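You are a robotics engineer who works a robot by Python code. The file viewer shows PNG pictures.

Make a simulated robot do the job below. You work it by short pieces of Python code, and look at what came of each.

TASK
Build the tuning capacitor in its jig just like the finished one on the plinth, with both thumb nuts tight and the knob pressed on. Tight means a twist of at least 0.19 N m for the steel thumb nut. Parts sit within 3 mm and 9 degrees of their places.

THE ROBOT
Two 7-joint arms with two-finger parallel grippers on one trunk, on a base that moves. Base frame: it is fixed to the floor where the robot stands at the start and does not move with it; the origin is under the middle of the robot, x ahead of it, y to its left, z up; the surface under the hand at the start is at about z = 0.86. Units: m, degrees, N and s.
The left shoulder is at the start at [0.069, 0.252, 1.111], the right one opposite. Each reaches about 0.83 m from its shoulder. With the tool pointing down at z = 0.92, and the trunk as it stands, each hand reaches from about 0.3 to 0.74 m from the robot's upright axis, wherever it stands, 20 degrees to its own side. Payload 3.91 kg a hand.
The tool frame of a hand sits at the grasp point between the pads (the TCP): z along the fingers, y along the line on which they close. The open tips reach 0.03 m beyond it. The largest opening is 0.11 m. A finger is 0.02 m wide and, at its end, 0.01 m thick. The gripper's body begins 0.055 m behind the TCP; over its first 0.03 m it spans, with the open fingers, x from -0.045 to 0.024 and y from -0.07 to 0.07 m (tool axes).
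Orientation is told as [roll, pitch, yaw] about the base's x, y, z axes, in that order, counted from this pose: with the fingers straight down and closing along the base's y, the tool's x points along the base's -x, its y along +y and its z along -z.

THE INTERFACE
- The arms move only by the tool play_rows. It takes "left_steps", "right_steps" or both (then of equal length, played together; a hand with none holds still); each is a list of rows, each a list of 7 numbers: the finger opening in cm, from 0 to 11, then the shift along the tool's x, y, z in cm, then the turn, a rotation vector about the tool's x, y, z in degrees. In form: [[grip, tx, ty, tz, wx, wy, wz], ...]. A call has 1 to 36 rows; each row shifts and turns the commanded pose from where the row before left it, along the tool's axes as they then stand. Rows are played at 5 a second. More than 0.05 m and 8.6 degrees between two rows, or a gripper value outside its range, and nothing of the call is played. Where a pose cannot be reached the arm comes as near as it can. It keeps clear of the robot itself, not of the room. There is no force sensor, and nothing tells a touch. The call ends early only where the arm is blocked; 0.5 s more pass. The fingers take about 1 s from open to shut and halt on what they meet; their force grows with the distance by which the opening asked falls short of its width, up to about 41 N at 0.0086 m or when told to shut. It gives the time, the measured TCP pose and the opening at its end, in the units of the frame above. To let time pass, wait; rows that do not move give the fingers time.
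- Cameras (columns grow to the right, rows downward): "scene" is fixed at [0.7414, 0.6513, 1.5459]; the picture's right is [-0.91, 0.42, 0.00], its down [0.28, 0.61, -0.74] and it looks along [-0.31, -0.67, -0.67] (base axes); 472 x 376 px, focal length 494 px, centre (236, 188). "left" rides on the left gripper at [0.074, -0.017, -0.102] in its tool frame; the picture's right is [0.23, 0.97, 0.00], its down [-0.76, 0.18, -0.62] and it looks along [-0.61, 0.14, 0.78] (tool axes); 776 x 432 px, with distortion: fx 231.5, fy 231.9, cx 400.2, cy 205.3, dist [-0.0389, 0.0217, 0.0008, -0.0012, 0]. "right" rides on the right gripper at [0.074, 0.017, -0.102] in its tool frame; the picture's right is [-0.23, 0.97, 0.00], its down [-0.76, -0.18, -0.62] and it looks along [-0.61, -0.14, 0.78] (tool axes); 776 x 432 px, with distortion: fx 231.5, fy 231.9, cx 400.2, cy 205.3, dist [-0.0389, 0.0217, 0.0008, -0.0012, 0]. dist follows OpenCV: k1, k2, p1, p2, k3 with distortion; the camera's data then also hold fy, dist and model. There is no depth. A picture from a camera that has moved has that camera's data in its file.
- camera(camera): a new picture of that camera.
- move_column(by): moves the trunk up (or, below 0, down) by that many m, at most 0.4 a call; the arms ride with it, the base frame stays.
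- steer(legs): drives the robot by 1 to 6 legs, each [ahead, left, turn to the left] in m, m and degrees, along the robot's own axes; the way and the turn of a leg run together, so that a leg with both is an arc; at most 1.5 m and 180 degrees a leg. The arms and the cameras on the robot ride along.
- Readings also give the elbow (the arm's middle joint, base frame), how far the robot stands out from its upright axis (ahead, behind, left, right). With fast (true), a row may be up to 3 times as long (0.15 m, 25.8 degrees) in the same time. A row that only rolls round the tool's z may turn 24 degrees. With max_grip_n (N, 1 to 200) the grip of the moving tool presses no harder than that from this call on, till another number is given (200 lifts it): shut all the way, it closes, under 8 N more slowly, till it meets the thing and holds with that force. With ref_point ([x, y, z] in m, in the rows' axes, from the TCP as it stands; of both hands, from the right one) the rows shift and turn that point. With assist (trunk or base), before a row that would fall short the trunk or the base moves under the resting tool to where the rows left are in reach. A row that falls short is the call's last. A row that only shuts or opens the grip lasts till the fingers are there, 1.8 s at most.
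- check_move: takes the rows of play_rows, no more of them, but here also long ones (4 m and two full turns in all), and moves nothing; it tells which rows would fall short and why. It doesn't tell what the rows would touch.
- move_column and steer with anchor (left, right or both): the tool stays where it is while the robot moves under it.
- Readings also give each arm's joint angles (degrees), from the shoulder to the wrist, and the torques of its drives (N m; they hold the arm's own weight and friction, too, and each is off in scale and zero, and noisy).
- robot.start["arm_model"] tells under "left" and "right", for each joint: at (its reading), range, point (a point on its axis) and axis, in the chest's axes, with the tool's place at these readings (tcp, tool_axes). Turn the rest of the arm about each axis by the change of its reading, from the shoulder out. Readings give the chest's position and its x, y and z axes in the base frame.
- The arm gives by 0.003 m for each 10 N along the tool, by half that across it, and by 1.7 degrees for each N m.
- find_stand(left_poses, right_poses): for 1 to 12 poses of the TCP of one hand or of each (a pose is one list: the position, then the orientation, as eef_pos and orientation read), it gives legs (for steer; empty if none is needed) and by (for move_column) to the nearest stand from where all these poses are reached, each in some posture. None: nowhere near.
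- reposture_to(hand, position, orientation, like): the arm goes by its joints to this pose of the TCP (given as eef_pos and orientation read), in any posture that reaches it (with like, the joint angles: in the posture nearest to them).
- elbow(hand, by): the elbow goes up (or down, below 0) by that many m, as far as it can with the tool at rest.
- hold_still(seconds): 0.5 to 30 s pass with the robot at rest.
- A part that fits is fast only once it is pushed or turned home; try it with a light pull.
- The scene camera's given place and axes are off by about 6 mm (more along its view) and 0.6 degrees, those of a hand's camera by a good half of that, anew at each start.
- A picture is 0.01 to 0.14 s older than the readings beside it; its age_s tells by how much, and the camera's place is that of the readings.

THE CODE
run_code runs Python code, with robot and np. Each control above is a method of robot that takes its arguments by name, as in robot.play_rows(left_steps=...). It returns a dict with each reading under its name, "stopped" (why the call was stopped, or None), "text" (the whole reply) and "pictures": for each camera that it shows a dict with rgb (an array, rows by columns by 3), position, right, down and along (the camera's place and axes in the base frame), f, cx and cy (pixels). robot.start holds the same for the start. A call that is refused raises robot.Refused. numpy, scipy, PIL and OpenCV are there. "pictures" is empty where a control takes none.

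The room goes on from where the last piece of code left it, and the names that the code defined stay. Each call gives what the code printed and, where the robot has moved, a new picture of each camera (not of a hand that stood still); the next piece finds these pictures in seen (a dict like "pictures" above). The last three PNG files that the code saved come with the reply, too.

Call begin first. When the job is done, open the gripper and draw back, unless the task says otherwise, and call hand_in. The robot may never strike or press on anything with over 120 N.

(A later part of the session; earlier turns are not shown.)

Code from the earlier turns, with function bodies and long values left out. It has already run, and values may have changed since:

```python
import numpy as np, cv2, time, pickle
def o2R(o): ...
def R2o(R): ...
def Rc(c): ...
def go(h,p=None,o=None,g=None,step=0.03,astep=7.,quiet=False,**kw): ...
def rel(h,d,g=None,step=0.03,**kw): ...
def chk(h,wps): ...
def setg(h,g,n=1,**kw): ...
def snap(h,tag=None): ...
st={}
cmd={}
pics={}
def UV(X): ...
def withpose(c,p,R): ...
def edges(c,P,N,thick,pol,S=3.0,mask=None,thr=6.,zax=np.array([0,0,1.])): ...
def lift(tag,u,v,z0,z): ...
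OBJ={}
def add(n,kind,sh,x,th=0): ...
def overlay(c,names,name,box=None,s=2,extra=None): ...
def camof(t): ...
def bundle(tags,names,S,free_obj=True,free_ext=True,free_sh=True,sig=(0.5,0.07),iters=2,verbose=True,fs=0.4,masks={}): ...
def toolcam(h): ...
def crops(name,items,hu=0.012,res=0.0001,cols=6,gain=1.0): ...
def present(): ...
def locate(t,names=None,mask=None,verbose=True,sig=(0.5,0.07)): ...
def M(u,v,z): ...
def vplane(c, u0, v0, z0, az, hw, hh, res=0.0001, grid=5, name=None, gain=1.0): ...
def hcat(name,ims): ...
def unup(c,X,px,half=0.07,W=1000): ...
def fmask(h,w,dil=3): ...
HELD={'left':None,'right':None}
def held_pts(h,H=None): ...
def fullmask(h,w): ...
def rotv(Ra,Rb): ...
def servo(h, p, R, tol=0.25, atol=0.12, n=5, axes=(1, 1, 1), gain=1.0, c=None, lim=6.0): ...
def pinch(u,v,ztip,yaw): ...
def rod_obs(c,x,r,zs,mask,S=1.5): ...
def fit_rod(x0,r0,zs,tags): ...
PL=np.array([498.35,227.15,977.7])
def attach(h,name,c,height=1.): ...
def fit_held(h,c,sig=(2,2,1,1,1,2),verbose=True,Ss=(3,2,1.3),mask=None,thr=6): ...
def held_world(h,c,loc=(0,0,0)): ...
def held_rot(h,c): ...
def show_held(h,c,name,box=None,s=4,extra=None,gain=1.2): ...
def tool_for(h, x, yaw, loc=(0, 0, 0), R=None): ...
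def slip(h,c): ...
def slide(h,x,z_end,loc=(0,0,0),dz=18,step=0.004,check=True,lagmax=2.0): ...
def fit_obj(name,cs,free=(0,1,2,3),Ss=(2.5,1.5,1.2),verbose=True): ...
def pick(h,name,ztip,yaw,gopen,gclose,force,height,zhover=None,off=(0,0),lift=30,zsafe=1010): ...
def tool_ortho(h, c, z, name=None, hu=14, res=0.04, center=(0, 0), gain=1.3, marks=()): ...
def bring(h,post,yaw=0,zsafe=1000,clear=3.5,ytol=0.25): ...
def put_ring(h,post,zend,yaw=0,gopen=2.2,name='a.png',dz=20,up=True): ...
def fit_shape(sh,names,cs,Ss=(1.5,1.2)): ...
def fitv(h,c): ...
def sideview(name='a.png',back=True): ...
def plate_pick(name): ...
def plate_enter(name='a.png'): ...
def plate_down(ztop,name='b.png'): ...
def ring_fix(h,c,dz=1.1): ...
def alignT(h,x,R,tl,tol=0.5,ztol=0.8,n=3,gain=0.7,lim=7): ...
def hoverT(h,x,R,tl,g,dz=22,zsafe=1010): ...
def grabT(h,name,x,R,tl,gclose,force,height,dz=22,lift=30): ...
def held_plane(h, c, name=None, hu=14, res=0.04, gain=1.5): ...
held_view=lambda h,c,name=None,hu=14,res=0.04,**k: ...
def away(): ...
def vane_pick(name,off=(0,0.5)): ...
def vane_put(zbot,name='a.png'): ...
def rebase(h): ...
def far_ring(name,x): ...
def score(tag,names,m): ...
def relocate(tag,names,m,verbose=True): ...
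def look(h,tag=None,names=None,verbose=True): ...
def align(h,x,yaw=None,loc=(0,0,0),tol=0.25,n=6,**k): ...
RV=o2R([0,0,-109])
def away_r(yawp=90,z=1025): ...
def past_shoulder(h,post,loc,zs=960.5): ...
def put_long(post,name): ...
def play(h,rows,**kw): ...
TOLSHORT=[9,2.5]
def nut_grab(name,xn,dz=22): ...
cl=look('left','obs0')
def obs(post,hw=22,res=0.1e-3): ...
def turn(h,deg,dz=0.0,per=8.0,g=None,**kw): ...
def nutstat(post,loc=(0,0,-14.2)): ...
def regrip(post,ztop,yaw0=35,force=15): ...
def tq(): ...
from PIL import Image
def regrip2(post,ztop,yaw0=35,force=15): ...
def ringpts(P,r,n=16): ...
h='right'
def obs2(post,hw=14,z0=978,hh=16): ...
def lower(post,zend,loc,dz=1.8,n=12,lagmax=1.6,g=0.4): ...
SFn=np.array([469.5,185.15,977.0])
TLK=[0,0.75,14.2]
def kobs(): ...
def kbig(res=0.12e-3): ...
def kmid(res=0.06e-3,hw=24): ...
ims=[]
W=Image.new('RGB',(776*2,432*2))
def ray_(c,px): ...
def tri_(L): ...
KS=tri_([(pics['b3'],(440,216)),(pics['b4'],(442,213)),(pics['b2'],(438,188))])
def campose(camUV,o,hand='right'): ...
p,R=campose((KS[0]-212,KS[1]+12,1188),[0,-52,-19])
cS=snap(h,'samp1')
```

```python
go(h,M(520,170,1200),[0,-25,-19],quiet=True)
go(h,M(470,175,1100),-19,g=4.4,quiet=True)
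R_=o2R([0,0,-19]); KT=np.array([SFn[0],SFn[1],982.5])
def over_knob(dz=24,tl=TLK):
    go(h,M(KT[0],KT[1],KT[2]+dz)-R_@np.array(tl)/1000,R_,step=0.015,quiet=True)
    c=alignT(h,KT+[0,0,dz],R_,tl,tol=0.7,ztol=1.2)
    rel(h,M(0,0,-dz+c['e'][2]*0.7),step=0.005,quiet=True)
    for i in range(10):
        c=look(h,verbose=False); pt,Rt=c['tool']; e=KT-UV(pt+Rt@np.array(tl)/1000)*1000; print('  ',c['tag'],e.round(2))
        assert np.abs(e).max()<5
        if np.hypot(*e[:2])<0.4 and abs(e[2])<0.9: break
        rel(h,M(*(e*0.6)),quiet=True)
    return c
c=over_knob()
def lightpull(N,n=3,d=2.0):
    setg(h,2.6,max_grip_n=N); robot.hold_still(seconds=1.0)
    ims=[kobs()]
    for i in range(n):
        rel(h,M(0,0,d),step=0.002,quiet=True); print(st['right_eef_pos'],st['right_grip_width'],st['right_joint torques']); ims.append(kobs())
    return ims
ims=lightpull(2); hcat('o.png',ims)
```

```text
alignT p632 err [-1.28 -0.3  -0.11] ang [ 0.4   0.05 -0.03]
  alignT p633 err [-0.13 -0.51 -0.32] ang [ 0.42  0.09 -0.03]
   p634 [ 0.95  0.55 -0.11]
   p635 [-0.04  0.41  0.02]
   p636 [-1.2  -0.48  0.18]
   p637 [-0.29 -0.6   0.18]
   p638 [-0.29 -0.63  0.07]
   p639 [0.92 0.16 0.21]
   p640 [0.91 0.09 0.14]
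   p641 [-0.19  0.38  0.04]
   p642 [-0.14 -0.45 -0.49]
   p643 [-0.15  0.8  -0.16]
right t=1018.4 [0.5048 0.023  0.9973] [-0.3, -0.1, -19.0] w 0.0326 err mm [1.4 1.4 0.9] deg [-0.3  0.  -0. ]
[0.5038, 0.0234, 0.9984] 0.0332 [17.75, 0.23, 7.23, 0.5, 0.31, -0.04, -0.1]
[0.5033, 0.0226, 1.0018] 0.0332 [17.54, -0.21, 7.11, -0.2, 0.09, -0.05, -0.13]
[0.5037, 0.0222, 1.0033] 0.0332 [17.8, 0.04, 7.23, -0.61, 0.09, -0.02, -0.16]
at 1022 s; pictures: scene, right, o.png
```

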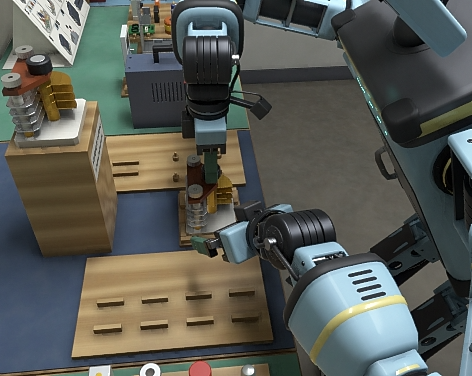

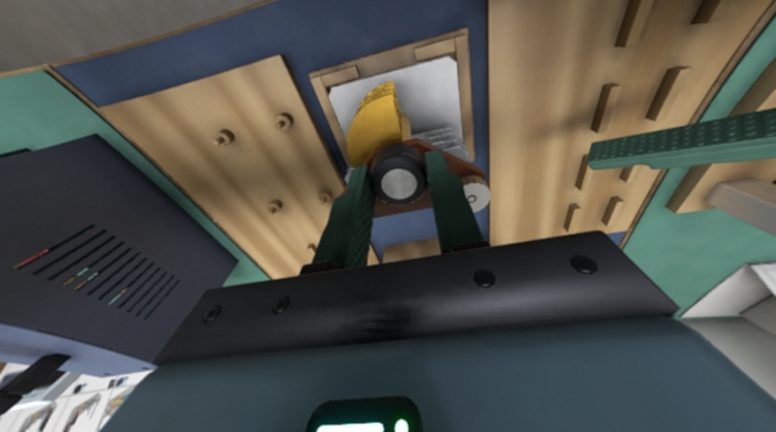

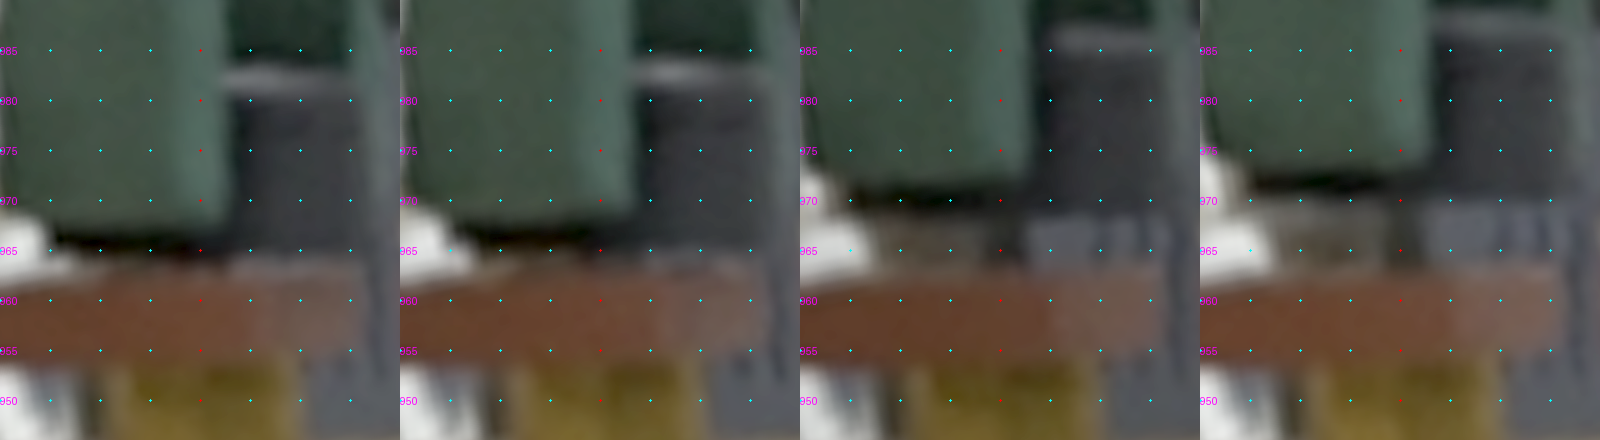

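```python
setg(h,2.0,max_grip_n=15)
rel(h,M(0,0,22),step=0.004,quiet=True)
c=look(h,names=['lb','rb','base'])
HELD[h]=dict(name='K',kind='disc',sh='cap',R=np.array([[0,1,0],[1,0,0],[0,0,-1.]]),t=np.array([0,0.7,14.4]),h=18.0)
held_view('right',c,'o2.png',20,0.05)
kmid().save('o.png')
```

```text
right t=1022.1 [0.5037 0.0222 1.0035] [-0.3, -0.1, -19.0] w 0.0324 err mm [0.3 0.6 1.1] deg [-0.3  0.  -0. ]
p644 tool UV [ 469.38  185.16 1024.94] o [ -0.32  -0.24 -18.94] true-cmd [0.48 0.81 0.49] dp [ 0.48  0.48 -0.23  0.   -0.04  0.02] sd [0.16 0.15 0.11]
at 1024 s; pictures: scene, right, o2.png, o.png
```

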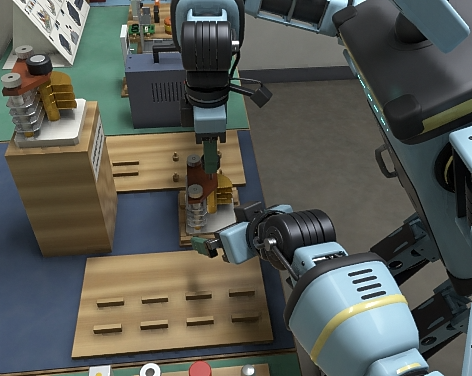

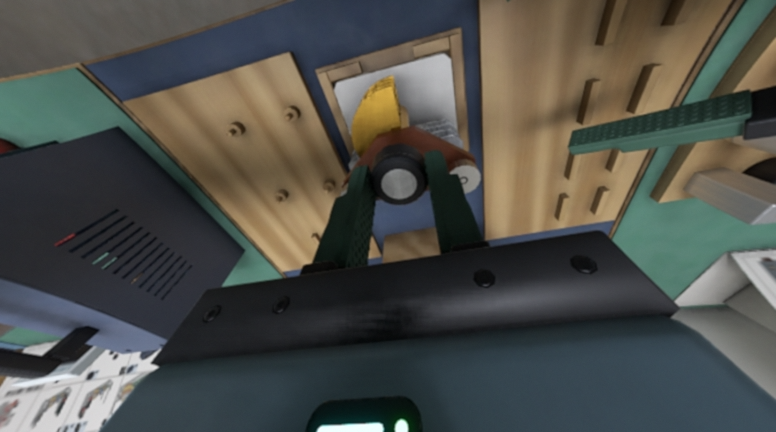

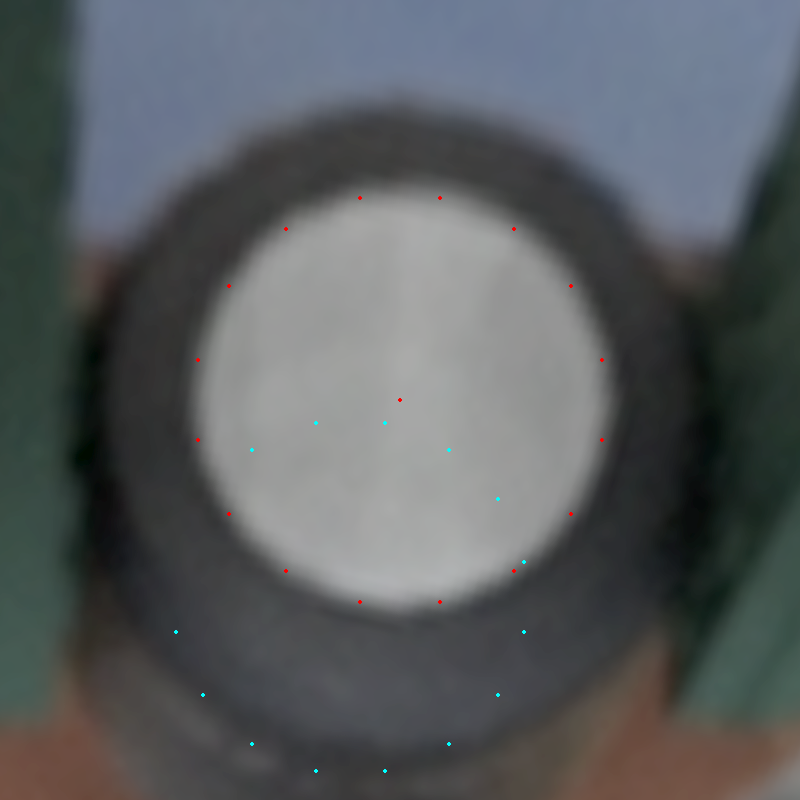

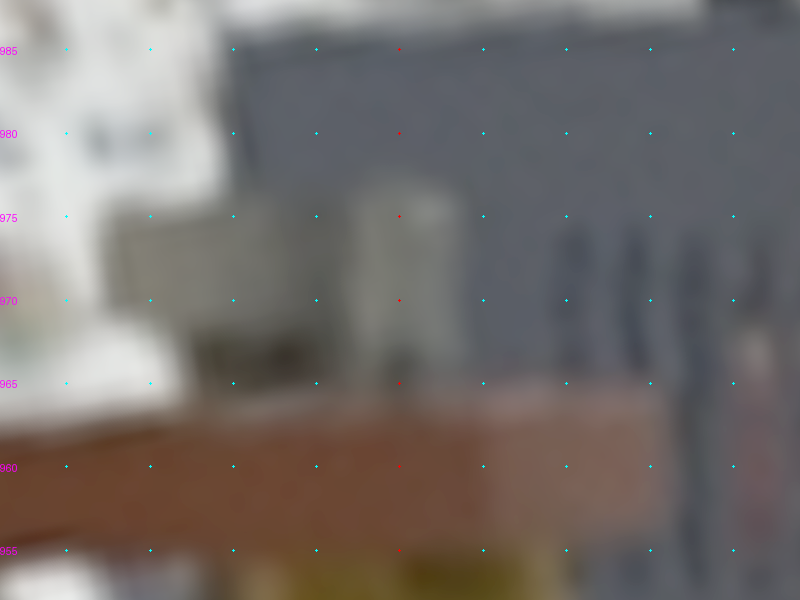

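```python
loc=(0,0,-18.0)
rel(h,M(0,0,30),quiet=True)
go(h,M(500,80,1060),-109,quiet=True)
go(h,M(600,-40,1060),RV,quiet=True)
xk2=np.array([640.0,-55.0,888.3])
c=hoverT(h,xk2,RV,[0,0.7,14.4],2.0,dz=8,zsafe=1030)
tc0=(UV(c['tool'][0]-cmd[h][0])*1000)[2]
for i in range(8):
    rel(h,M(0,0,-1.8),step=0.002,quiet=True)
    c=look(h,verbose=False); w=held_world(h,c,loc); tc=UV(c['tool'][0]-cmd[h][0])*1000
    print(c['tag'],w.round(2),tc.round(1),st['right_joint torques'])
    if tc[2]-tc0>1.5 and w[2]<872: break
    if w[2]<869.5: break
```

```text
alignT p645 err [ 0.32  0.58 -0.66] ang [ 0.12  0.02 -0.12]
p646 [639.66 -55.47 877.83] [-0.4 -0.4  1.3] [20.44, -0.42, 6.57, 0.68, -0.11, -0.22, -0.11]
p647 [639.67 -55.6  876.25] [-0.4 -0.6  1.5] [20.23, -1.39, 6.56, 0.44, -0.15, -0.25, -0.13]
p648 [639.74 -55.67 874.76] [-0.3 -0.6  1.9] [20.31, -1.44, 6.46, 0.51, -0.1, -0.16, -0.1]
p649 [639.77 -55.72 872.63] [-0.2 -0.7  1.5] [20.29, -1.11, 6.52, 0.06, -0.11, -0.23, -0.13]
p650 [639.67 -55.65 871.3 ] [-0.4 -0.6  2. ] [20.34, -1.32, 6.43, 0.33, -0.11, -0.21, -0.08]
p651 [639.7  -55.32 870.59] [-0.4 -0.2  3.1] [18.54, -1.4, 5.95, 0.02, -0.11, -0.29, -0.17]
at 1035 s; pictures: scene, right
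```

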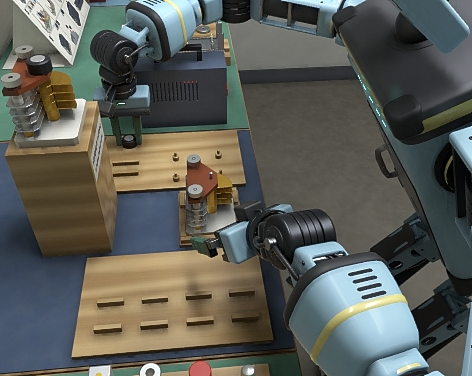

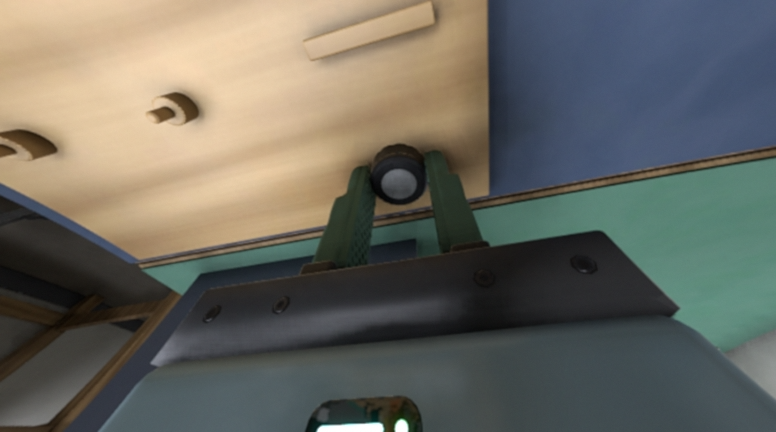

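```python
HELD[h]=None; setg(h,4.2); robot.hold_still(seconds=0.6)
c=look(h,verbose=False); OBJ['K']['x'][:3]=[639.7,-55.4,888.3]
fit_obj('K',[c],free=(0,1)); xk=OBJ['K']['x'][:3].copy()
for i in range(8):
    c=look(h,verbose=False); pt,Rt=c['tool']; e=xk-UV(pt+Rt@np.array(TLK)/1000)*1000; print('  ',c['tag'],e.round(2))
    assert np.abs(e).max()<5
    if abs(e[1])<0.5 and abs(e[0])<0.7 and abs(e[2])<0.8: break
    rel(h,M(*(e*0.6)),quiet=True)
setg(h,2.0,max_grip_n=25)
c=look(h); attach(h,'K',c,18.0); print('attached',HELD[h]['t'].round(2))
rel(h,M(0,0,30),step=0.006,quiet=True); c=look(h); HELD[h]['t'][1]=0.7
held_view('right',c,'o2.png',20,0.05);
away_r()
p,R=tool_for(h,[PL[0],PL[1],984],60,loc); go(h,p,R,quiet=True)
c=look(h); w=held_world(h,c,loc); print(w,(w-PL), R2o(c['tool'][1]))
cc=snap('left','tmp'); cc=withpose(cc,cl['position'],Rc(cl))
im1=vplane(cc,*PL[:2],985,None,24,22,res=0.06e-3,gain=1.4)
p,R=tool_for(h,[PL[0],PL[1],984],125,loc); go(h,p,R,quiet=True)
c=look(h); w=held_world(h,c,loc); print(w,(w-PL), R2o(c['tool'][1]))
cc=snap('left','tmp'); cc=withpose(cc,cl['position'],Rc(cl))
im2=vplane(cc,*PL[:2],985,None,24,22,res=0.06e-3,gain=1.4)
hcat('o.png',[im1,im2])
```

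```text
right t=1035.1 [ 0.5875 -0.2586  0.9024] [0.1, -0.1, -108.9] w 0.0425 err mm [0.9 1.5 2.5] deg [-0.1 -0.1  0.1]
K fit [639.57 -55.55 888.3    0.38] moved [-0.13 -0.15  0.    0.  ] n 18 med 0.15
   p653 [-0.14 -0.27  0.78]
right t=1036.5 [ 0.5875 -0.2587  0.9026] [0.1, -0.1, -108.9] w 0.0321 err mm [0.9 1.4 2.7] deg [-0.1 -0.1  0.1]
p654 tool UV [638.96 -55.36 901.78] o [   0.08   -0.13 -108.82] true-cmd [-0.34 -0.36  1.88] dp [-1.3  -1.04 -0.43 -0.04 -0.03  0.04] sd [0.12 0.19 0.21]
attached [-0.16  0.59 13.48]
p655 tool UV [638.73 -55.37 931.23] o [   0.06    0.   -108.88] true-cmd [-0.57 -0.37  1.33] dp [-1.11  0.17 -0.55 -0.01  0.   -0.01] sd [0.15 0.21 0.22]
p657 tool UV [ 498.28  228.95 1014.7 ] o [ -0.09  -0.65 -49.37] true-cmd [ 0.46  2.33 -0.78] dp [ 0.37 -0.78 -0.34  0.03 -0.03  0.04] sd [0.15 0.13 0.11]
[499.0079 229.2531 983.2211] [0.6579 2.1031 5.5211] [ -0.0855  -0.6492 -49.3661]
p658 tool UV [ 499.89  226.72 1015.83] o [ 0.12 -0.28 15.7 ] true-cmd [1.29 0.27 0.35] dp [-0.09 -0.91  0.81  0.07  0.09 -0.15] sd [0.16 0.12 0.13]
[499.6936 227.4781 984.3499] [1.3436 0.3281 6.6499] [ 0.1165 -0.28   15.6957]
at 1047 s; pictures: scene, right, o2.png, o.png
```

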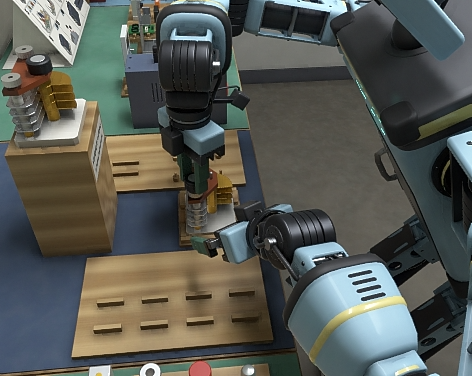

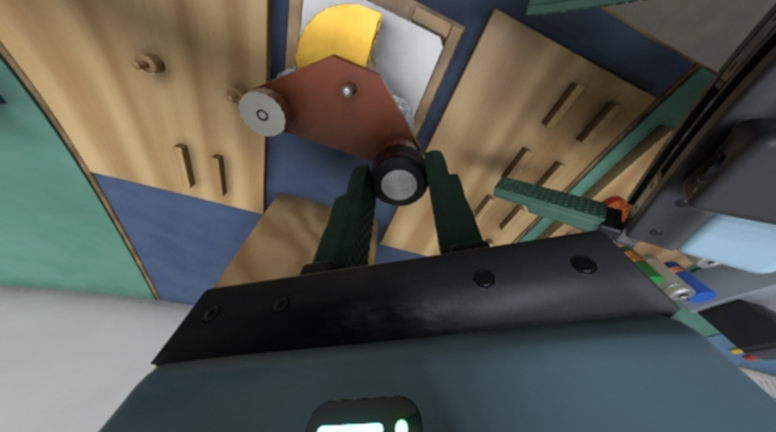

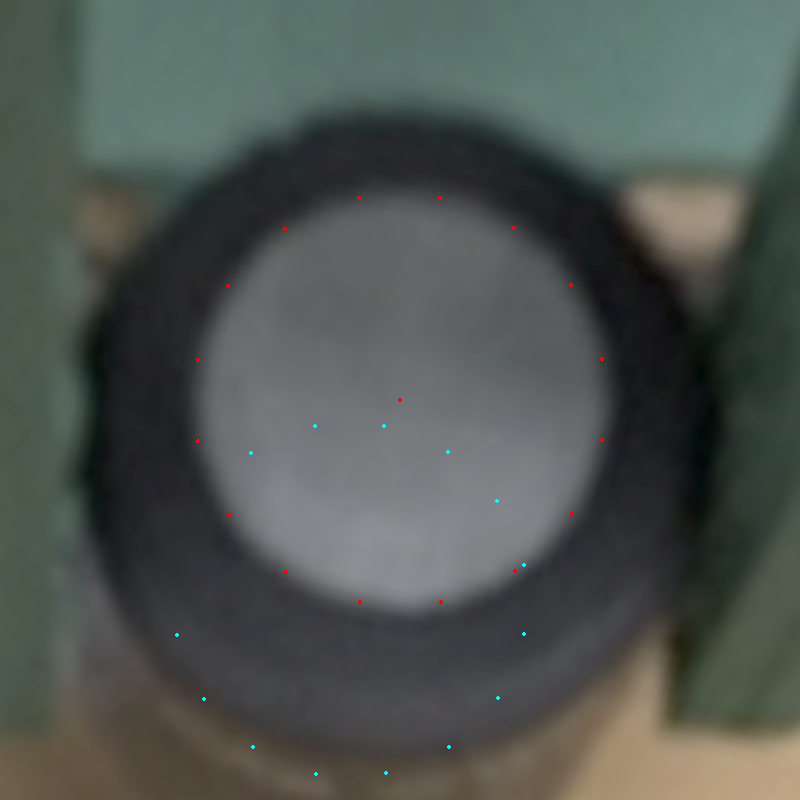

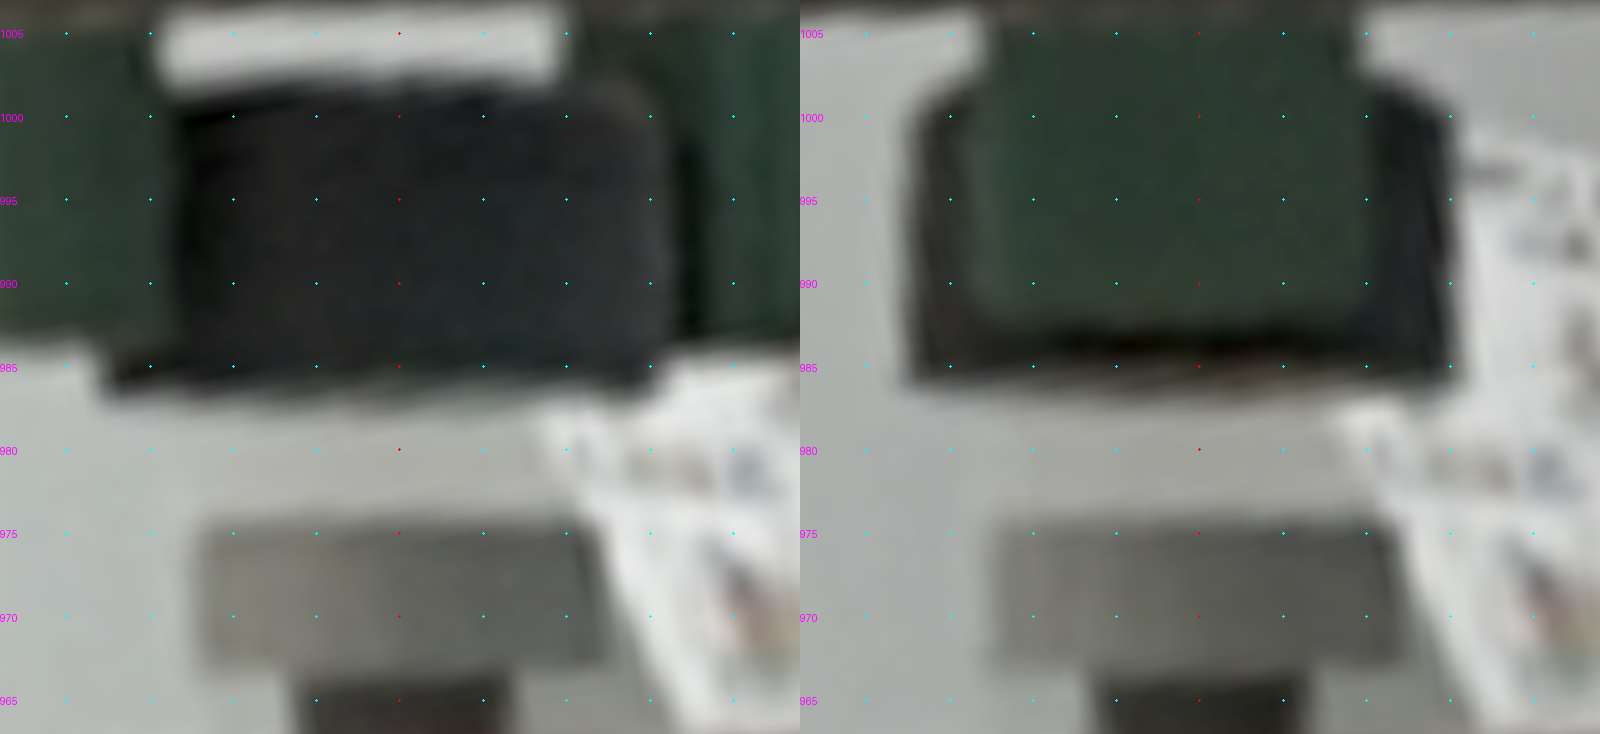

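```python
p,R=tool_for(h,[PL[0],PL[1],992],90,loc); go(h,p,R,quiet=True)
p,R=tool_for(h,[SFn[0],SFn[1],992],90,loc); go(h,p,R,quiet=True)
p,R=tool_for(h,[SFn[0],SFn[1],982],90,loc); go(h,p,R,step=0.005,quiet=True)
c=align(h,[SFn[0],SFn[1],980.5],90,loc,tol=0.3,ytol=1)
c=lower(SFn,970.0,loc,dz=1.8,n=8,lagmax=2.0)
ims=[]
tc0=(UV(c['tool'][0]-cmd[h][0])*1000)[2]
for i in range(12):
    cur=held_world(h,c,loc); e=SFn[:2]-cur[:2]
    rel(h,M(0.3*e[0],0.3*e[1],-1.0),step=0.002,quiet=True)
    c=look(h,verbose=False,names=['lb','rb','base']); w=held_world(h,c,loc); tc=UV(c['tool'][0]-cmd[h][0])*1000
    print(c['tag'],'z %.2f'%w[2],'xy',(w[:2]-SFn[:2]).round(2),'true-cmd',tc.round(1),st['right_joint torques'],'pos',st['right_eef_pos'])
    ims.append(kobs())
    if tc[2]-tc0>3.0: break
hcat('o.png',ims[-5:])
```

```text
align p659 err [-0.42  0.6  -1.35] ang [ 0.2   0.11 -0.05]
  align p660 err [-0.61  0.31 -1.43] ang [ 0.16  0.11 -0.03]
  align p661 err [-0.23 -0.39 -0.15] ang [ 0.17  0.12 -0.04]
  align p662 err [-0.22 -0.36 -0.09] ang [ 0.16  0.12 -0.03]
  align p663 err [-0.23 -0.23 -0.11] ang [ 0.15  0.11 -0.03]
p664 z 978.93 xy [-1.44  0.57] true-cmd [-0.4  0.6  0.8] tq [16.89, 0.91, 6.9, -0.27, -0.08, -0.2, -0.13]
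p665 z 976.78 xy [-0.25  0.42] true-cmd [0.2 0.7 0.5] tq [17.09, 0.75, 6.36, 0.07, -0.13, -0.17, -0.14]
p666 z 975.75 xy [-0.47 -0.5 ] true-cmd [-0.1 -0.1  1.3] tq [16.86, 0.88, 6.97, -0.22, -0.08, -0.21, -0.15]
p667 z 973.81 xy [ 0.42 -0.46] true-cmd [ 0.6 -0.2  1.1] tq [16.89, 0.19, 6.66, -0.4, -0.12, -0.01, -0.08]
p668 z 971.45 xy [0.42 0.15] true-cmd [0.8 0.2 0.6] tq [16.9, 0.65, 7.09, 0.05, -0.12, -0.4, -0.13]
p669 z 969.70 xy [0.32 0.14] true-cmd [0.8 0.2 0.6] tq [16.89, 0.96, 6.9, -0.15, -0.13, -0.24, -0.13]
p670 z 968.70 xy [0.42 0.17] true-cmd [1.1 0.3 0.6] [17.09, 0.86, 6.69, -0.07, -0.16, -0.22, -0.1] pos [0.5049, 0.0224, 1.0007]
p671 z 967.45 xy [0.24 0.05] true-cmd [1.  0.2 0.4] [17.05, 0.87, 7.01, -0.24, -0.15, -0.17, -0.1] pos [0.5039, 0.0214, 0.9989]
p672 z 967.23 xy [-0.08 -0.06] true-cmd [0.7 0.2 1.1] [17.39, 0.07, 6.95, 0.29, 0.28, -0.24, -0.12] pos [0.5034, 0.0214, 0.9987]
p673 z 966.03 xy [0.14 0.18] true-cmd [0.9 0.4 0.9] [16.51, -0.93, 6.89, -0.06, 0.04, -0.57, -0.13] pos [0.5037, 0.0225, 0.9995]
p674 z 964.91 xy [0.21 0.15] true-cmd [1.  0.4 0.8] [16.7, 0.44, 7.01, 0.21, -0.02, -0.4, -0.16] pos [0.5037, 0.0218, 0.9976]
p675 z 964.88 xy [ 0.24 -0.12] true-cmd [1.1 0.1 1.8] [15.39, -0.33, 5.79, 1.25, 0.46, -0.27, -0.1] pos [0.5035, 0.0215, 0.9975]
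p676 z 965.02 xy [ 0.23 -0.14] true-cmd [1.2 0.1 2.9] [14.39, -0.72, 5.59, 0.9, 0.38, -0.3, -0.17] pos [0.5035, 0.0215, 0.9976]
p677 z 964.94 xy [ 0.2  -0.12] true-cmd [1.2 0.1 3.9] [13.83, -0.73, 4.51, 0.6, 0.4, -0.28, -0.14] pos [0.5035, 0.0215, 0.9976]
at 1060 s; pictures: scene, right, o.png
```

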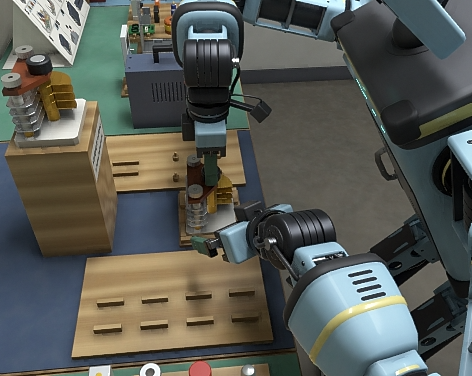

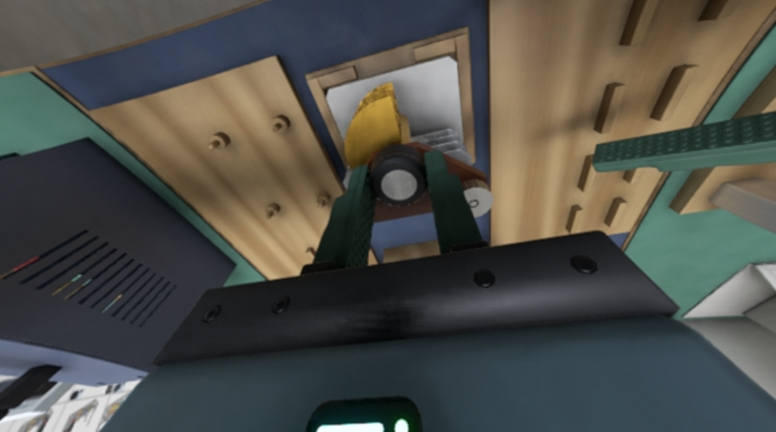

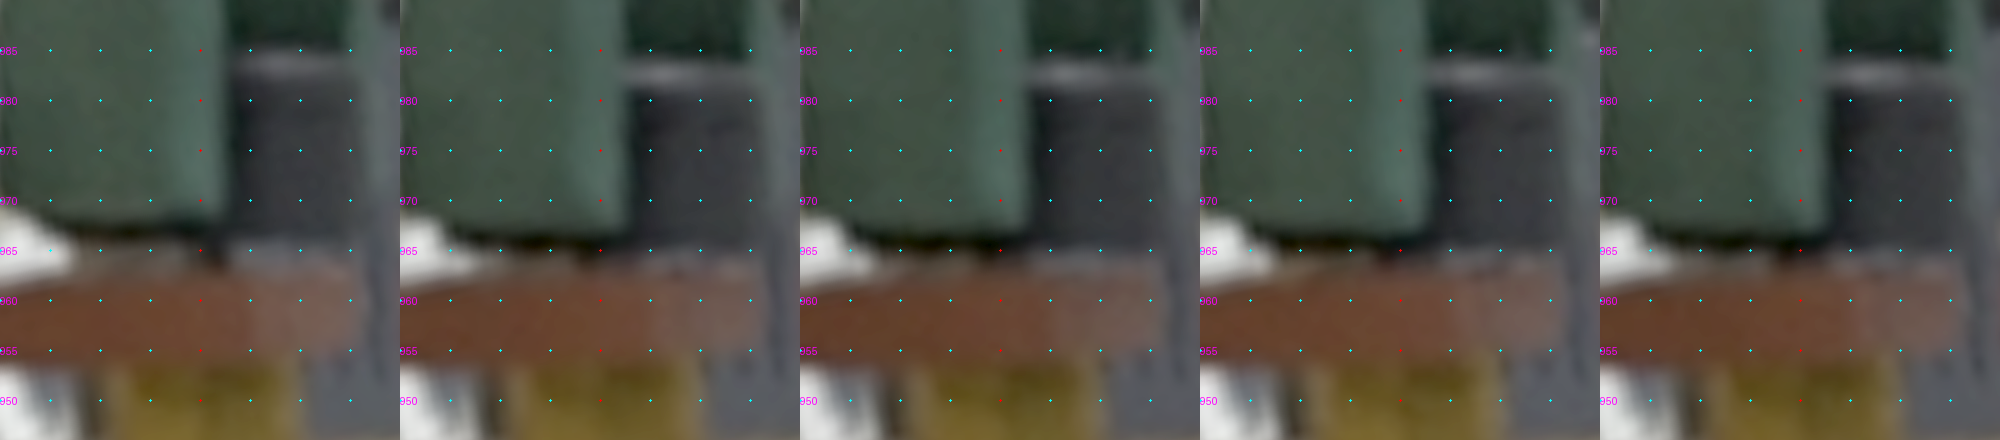

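```python
TOLSHORT[0]=16
setg(h,2.0,max_grip_n=40)
rel(h,M(0,0,-6),step=0.002,quiet=True); robot.hold_still(seconds=1.0)
c=look(h,verbose=False,names=['lb','rb','base']); w=held_world(h,c,loc); tc=UV(c['tool'][0]-cmd[h][0])*1000
print('z %.2f'%w[2],tc.round(1),'F %.0f'%((16.9-st['right_joint torques'][0])/0.37)); ims=[kobs()]
rel(h,M(0,0,tc[2]-1.8),step=0.003,quiet=True); TOLSHORT[0]=9
HELD[h]=None; setg(h,4.0); ims.append(kobs())
for i in range(6):
    c=look(h,verbose=False); pt,Rt=c['tool']; e=KT-UV(pt+Rt@np.array([0,0.7,13.8])/1000)*1000; print('  ',c['tag'],e.round(2))
    if np.hypot(*e[:2])<0.6: break
    rel(h,M(e[0]*0.6,e[1]*0.6,0),quiet=True)
ims+=lightpull(2); hcat('o.png',ims)
```

```text
right t=1060.3 [0.5034 0.0215 0.9975] [0.0, -0.5, -19.2] w 0.0323 err mm [ 0.7 -0.3  4.9] deg [-0.2 -0.3 -0. ]
z 964.92 [1.1 0.  9.8] F 24
right t=1063.7 [0.503  0.0236 0.9961] [0.0, -0.2, -19.3] w 0.0404 err mm [0.3 1.8 1.5] deg [-0.1 -0.  -0.1]
   p679 [ 0.78 -1.21  1.54]
   p680 [0.29 0.47 1.25]
right t=1065.3 [0.5028 0.0212 0.9957] [0.1, -0.1, -19.3] w 0.0332 err mm [-0.1  0.2  1.1] deg [ 0.   0.  -0.1]
[0.5028, 0.0212, 0.9958] 0.0335 [18.47, -0.03, 7.69, -0.59, -0.01, 0.05, -0.14]
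[0.5037, 0.0225, 0.9997] 0.0336 [18.73, 0.54, 7.9, -0.45, 0.03, -0.05, -0.16]
[0.5036, 0.0221, 0.9998] 0.0336 [18.7, 0.8, 7.8, -0.59, 0.01, -0.14, -0.14]
at 1068 s; pictures: scene, right
```

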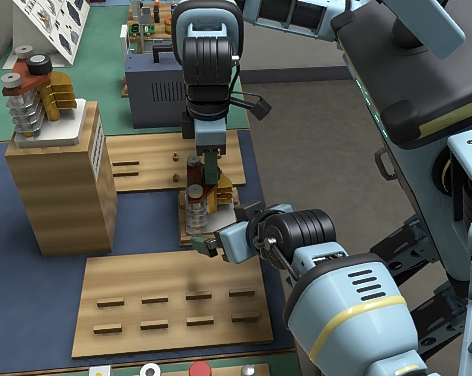

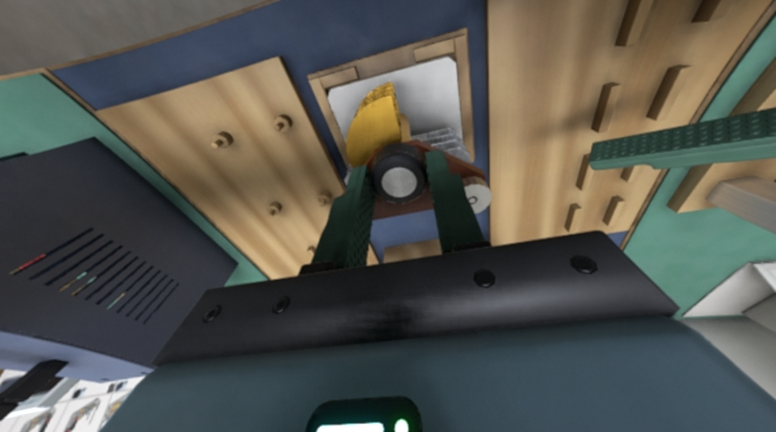

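```python
print(len(ims)); hcat('o.png',ims[:3]); hcat('o2.png',ims[3:])
```

```text
6
at 1068 s; pictures: o.png, o2.png
```

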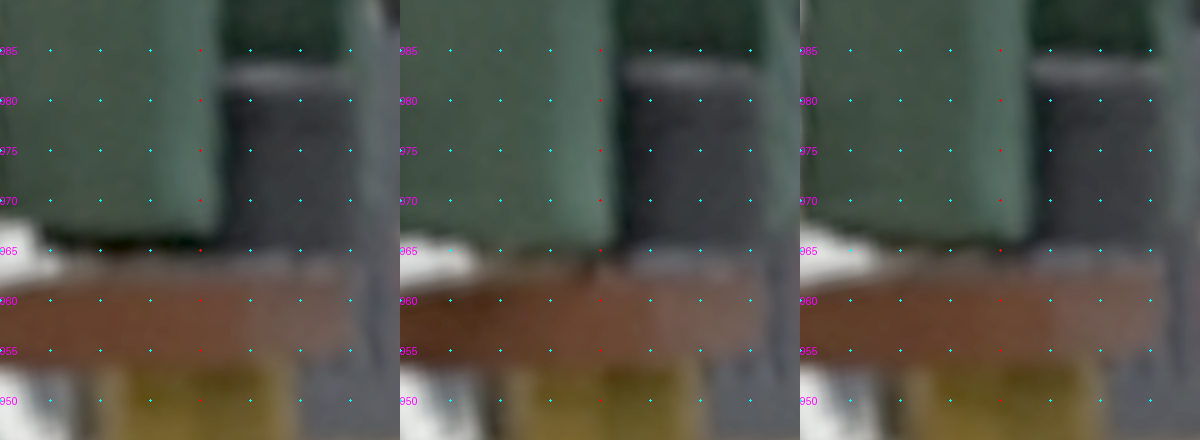

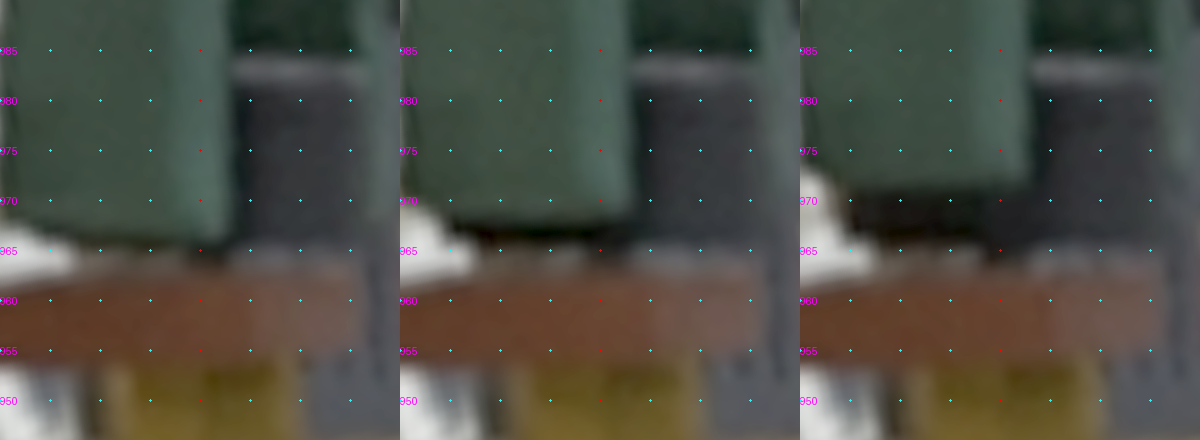

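```python
setg(h,4.2,max_grip_n=40); rebase(h)
rel(h,M(0,0,22),step=0.006,quiet=True)
setg(h,0.0,max_grip_n=40)
K_cap=kmid()
TIP=[0,0.75,27.7]
c=alignT(h,[SFn[0],SFn[1],987.0],R_,TIP,tol=0.7,ztol=1.0,lim=10)
TOLSHORT[0]=35; TOLSHORT[1]=4
ims=[]
for i in range(12):
    rel(h,M(0,0,-2.5),step=0.002,quiet=True)
    c=look(h,verbose=False,names=['lb','rb','base']); pt,Rt=c['tool']; w=UV(pt+Rt@np.array(TIP)/1000)*1000; tc=UV(pt-cmd[h][0])*1000
    F=(16.9-st['right_joint torques'][0])/0.37
    print(c['tag'],'tip z %.2f'%w[2],'xy',(w[:2]-SFn[:2]).round(2),'true-cmd',tc.round(1),'F %.0f'%F,'pos',st['right_eef_pos'],st['right_orientation'],st['stopped'])
    ims.append(kobs())
    if F>44 or st['stopped'] or np.hypot(*(w[:2]-SFn[:2]))>3: break
hcat('o.png',ims[1::2][-4:]); hcat('o2.png',ims[-2:]); K_cap.save('o3.png')
```

```text
right t=1068.4 [0.5038 0.0216 1.002 ] [0.1, -0.2, -19.3] w 0.0414 err mm [0.9 0.6 1.4] deg [-0.  -0.1 -0.1]
right t=1070.3 [0.5027 0.0232 1.0245] [0.1, -0.1, -19.3] w 0.0 err mm [-0.9  1.7  0.8] deg [ 0.   0.1 -0. ]
  alignT p682 err [ 1.12 -0.03 -8.62] ang [0.11 0.16 0.27]
  alignT p683 err [-0.15 -0.02 -2.2 ] ang [0.09 0.09 0.29]
  alignT p684 err [ 0.05  0.13 -0.35] ang [0.08 0.18 0.29]
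p685 tip z 985.15 xy [-0.2  -0.09] true-cmd [-0.7  0.1 -0.8] F 1 pos [0.5036, 0.0215, 1.0143] [0.1, -0.2, -19.3] None
p686 tip z 984.91 xy [-0.2  -0.06] true-cmd [-0.7  0.1  1.5] F 4 pos [0.5035, 0.0215, 1.0139] [0.0, -0.2, -19.3] None
p687 tip z 984.87 xy [-0.19  0.01] true-cmd [-0.7  0.2  3.9] F 11 pos [0.5035, 0.0215, 1.0138] [0.0, -0.2, -19.4] None
p688 tip z 984.86 xy [-0.07 -0.13] true-cmd [-0.6 -0.1  6.4] F 14 pos [0.5035, 0.0214, 1.0138] [0.1, -0.3, -19.4] None
p689 tip z 984.89 xy [-0.17 -0.04] true-cmd [-0.7  0.   8.9] F 21 pos [0.5034, 0.0214, 1.0138] [0.2, -0.4, -19.3] None
p690 tip z 984.77 xy [-0.21 -0.09] true-cmd [-0.7 -0.  11.3] F 23 pos [0.5034, 0.0215, 1.0138] [0.1, -0.4, -19.3] None
p691 tip z 984.82 xy [-0.15 -0.1 ] true-cmd [-0.7 -0.  13.9] F 30 pos [0.5034, 0.0215, 1.0138] [0.2, -0.4, -19.4] None
p692 tip z 984.75 xy [-0.22 -0.05] true-cmd [-0.8 -0.  16.3] F 35 pos [0.5033, 0.0214, 1.0138] [0.3, -0.4, -19.4] None
p693 tip z 984.69 xy [-0.23  0.03] true-cmd [-0.8  0.1 18.7] F 40 pos [0.5035, 0.0226, 1.0129] [0.3, -0.4, -19.4] None
p694 tip z 984.77 xy [-0.12 -0.1 ] true-cmd [-0.7 -0.1 21.3] F 46 pos [0.5035, 0.0225, 1.0129] [0.5, -0.3, -19.5] None
at 1078 s; pictures: scene, right, o.png, o2.png, o3.png
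```

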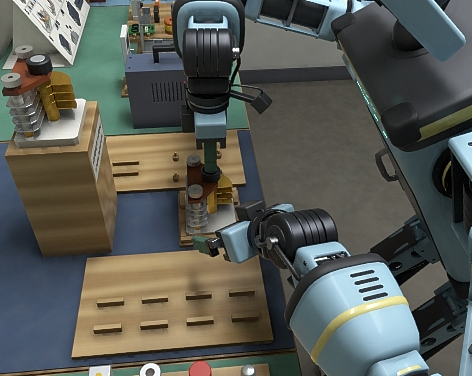

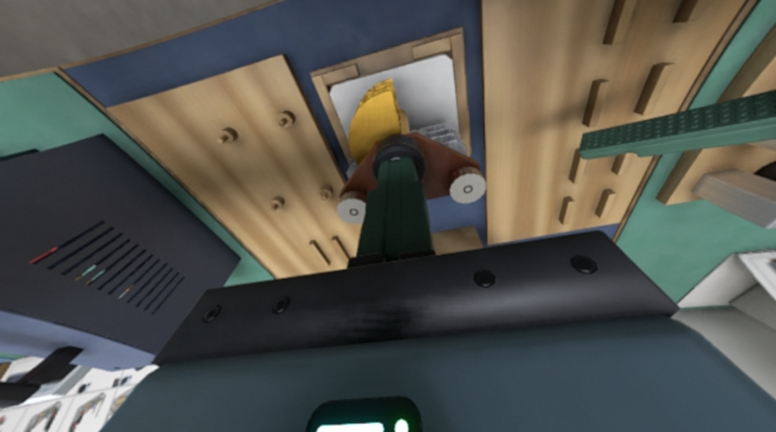

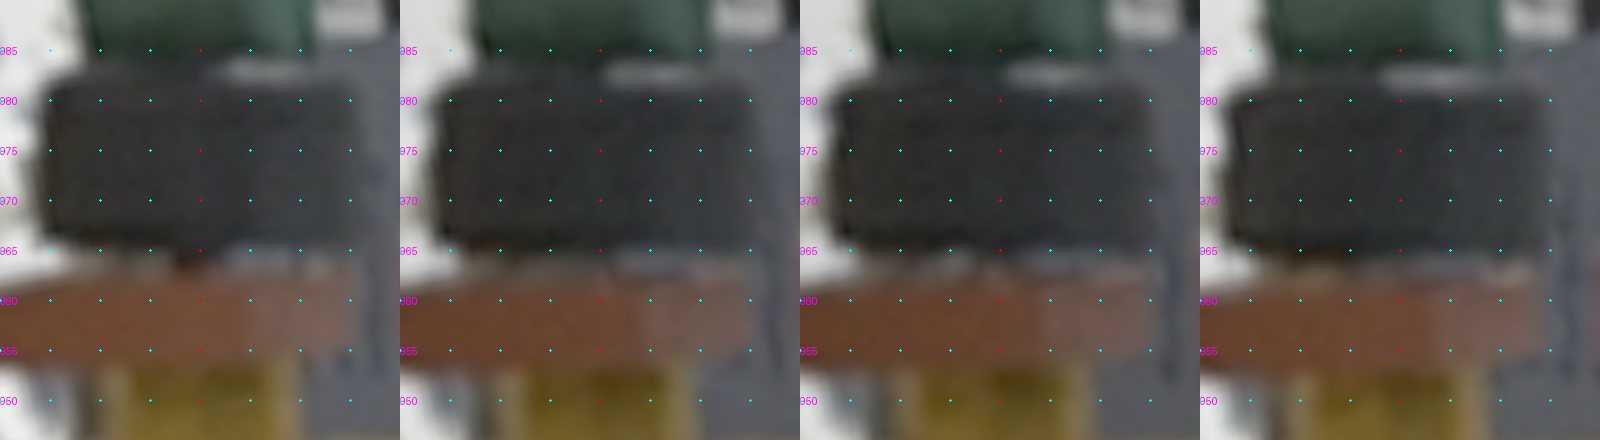

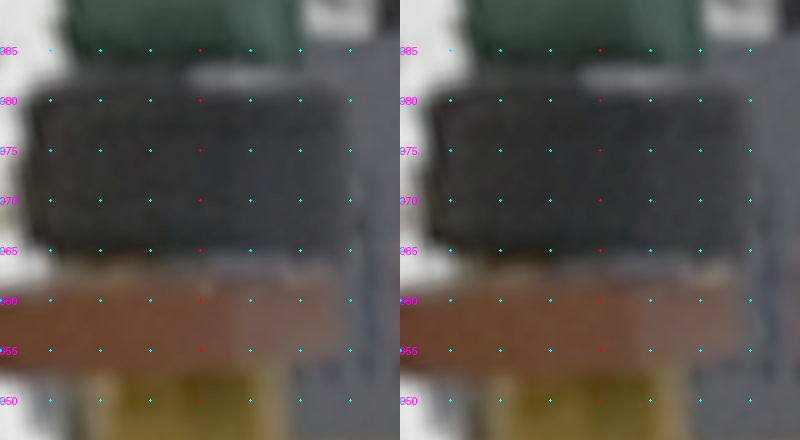

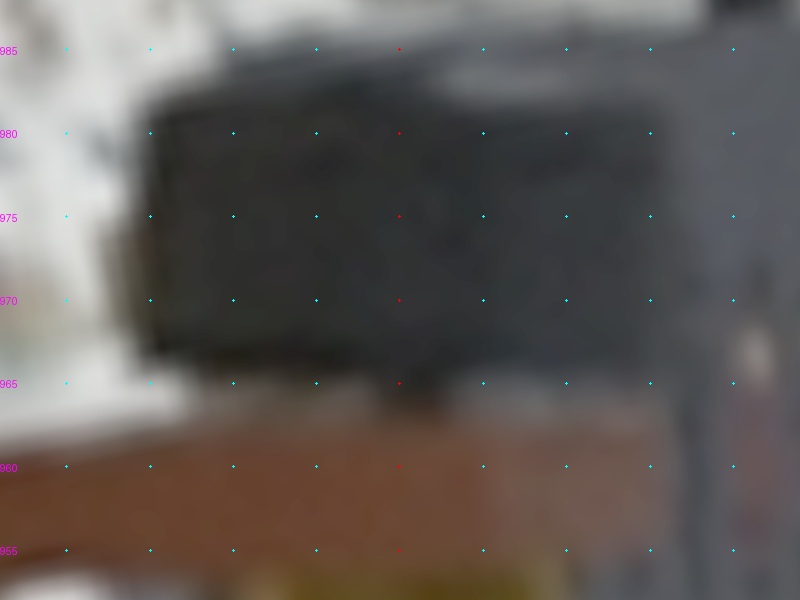

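```python
rel(h,M(0,0,21),step=0.005,quiet=True); TOLSHORT[0]=9; TOLSHORT[1]=2.5
rel(h,M(0,0,40),step=0.01,quiet=True)
go(h,M(450,60,1100),-19,g=6,quiet=True)
robot.hold_still(seconds=0.6)
cJ=snap('left','jig_side'); print(UV(np.array(cJ['position']))*1000, UV(cl['position'])*1000)
cJl=withpose(cJ,cl['position'],Rc(cl))
vplane(cJl,*SFn[:2],935,None,70,62,res=0.125e-3,gain=1.4,grid=10,name='o.png')
vplane(cS,700,186.5,1160,None,70,62,res=0.125e-3,gain=1.3,grid=10,name='o2.png');
```

```text
[366.3046 420.0416 968.1   ] [368.8511 415.8599 969.6172]
at 1083 s; pictures: scene, right, o.png, o2.png
```

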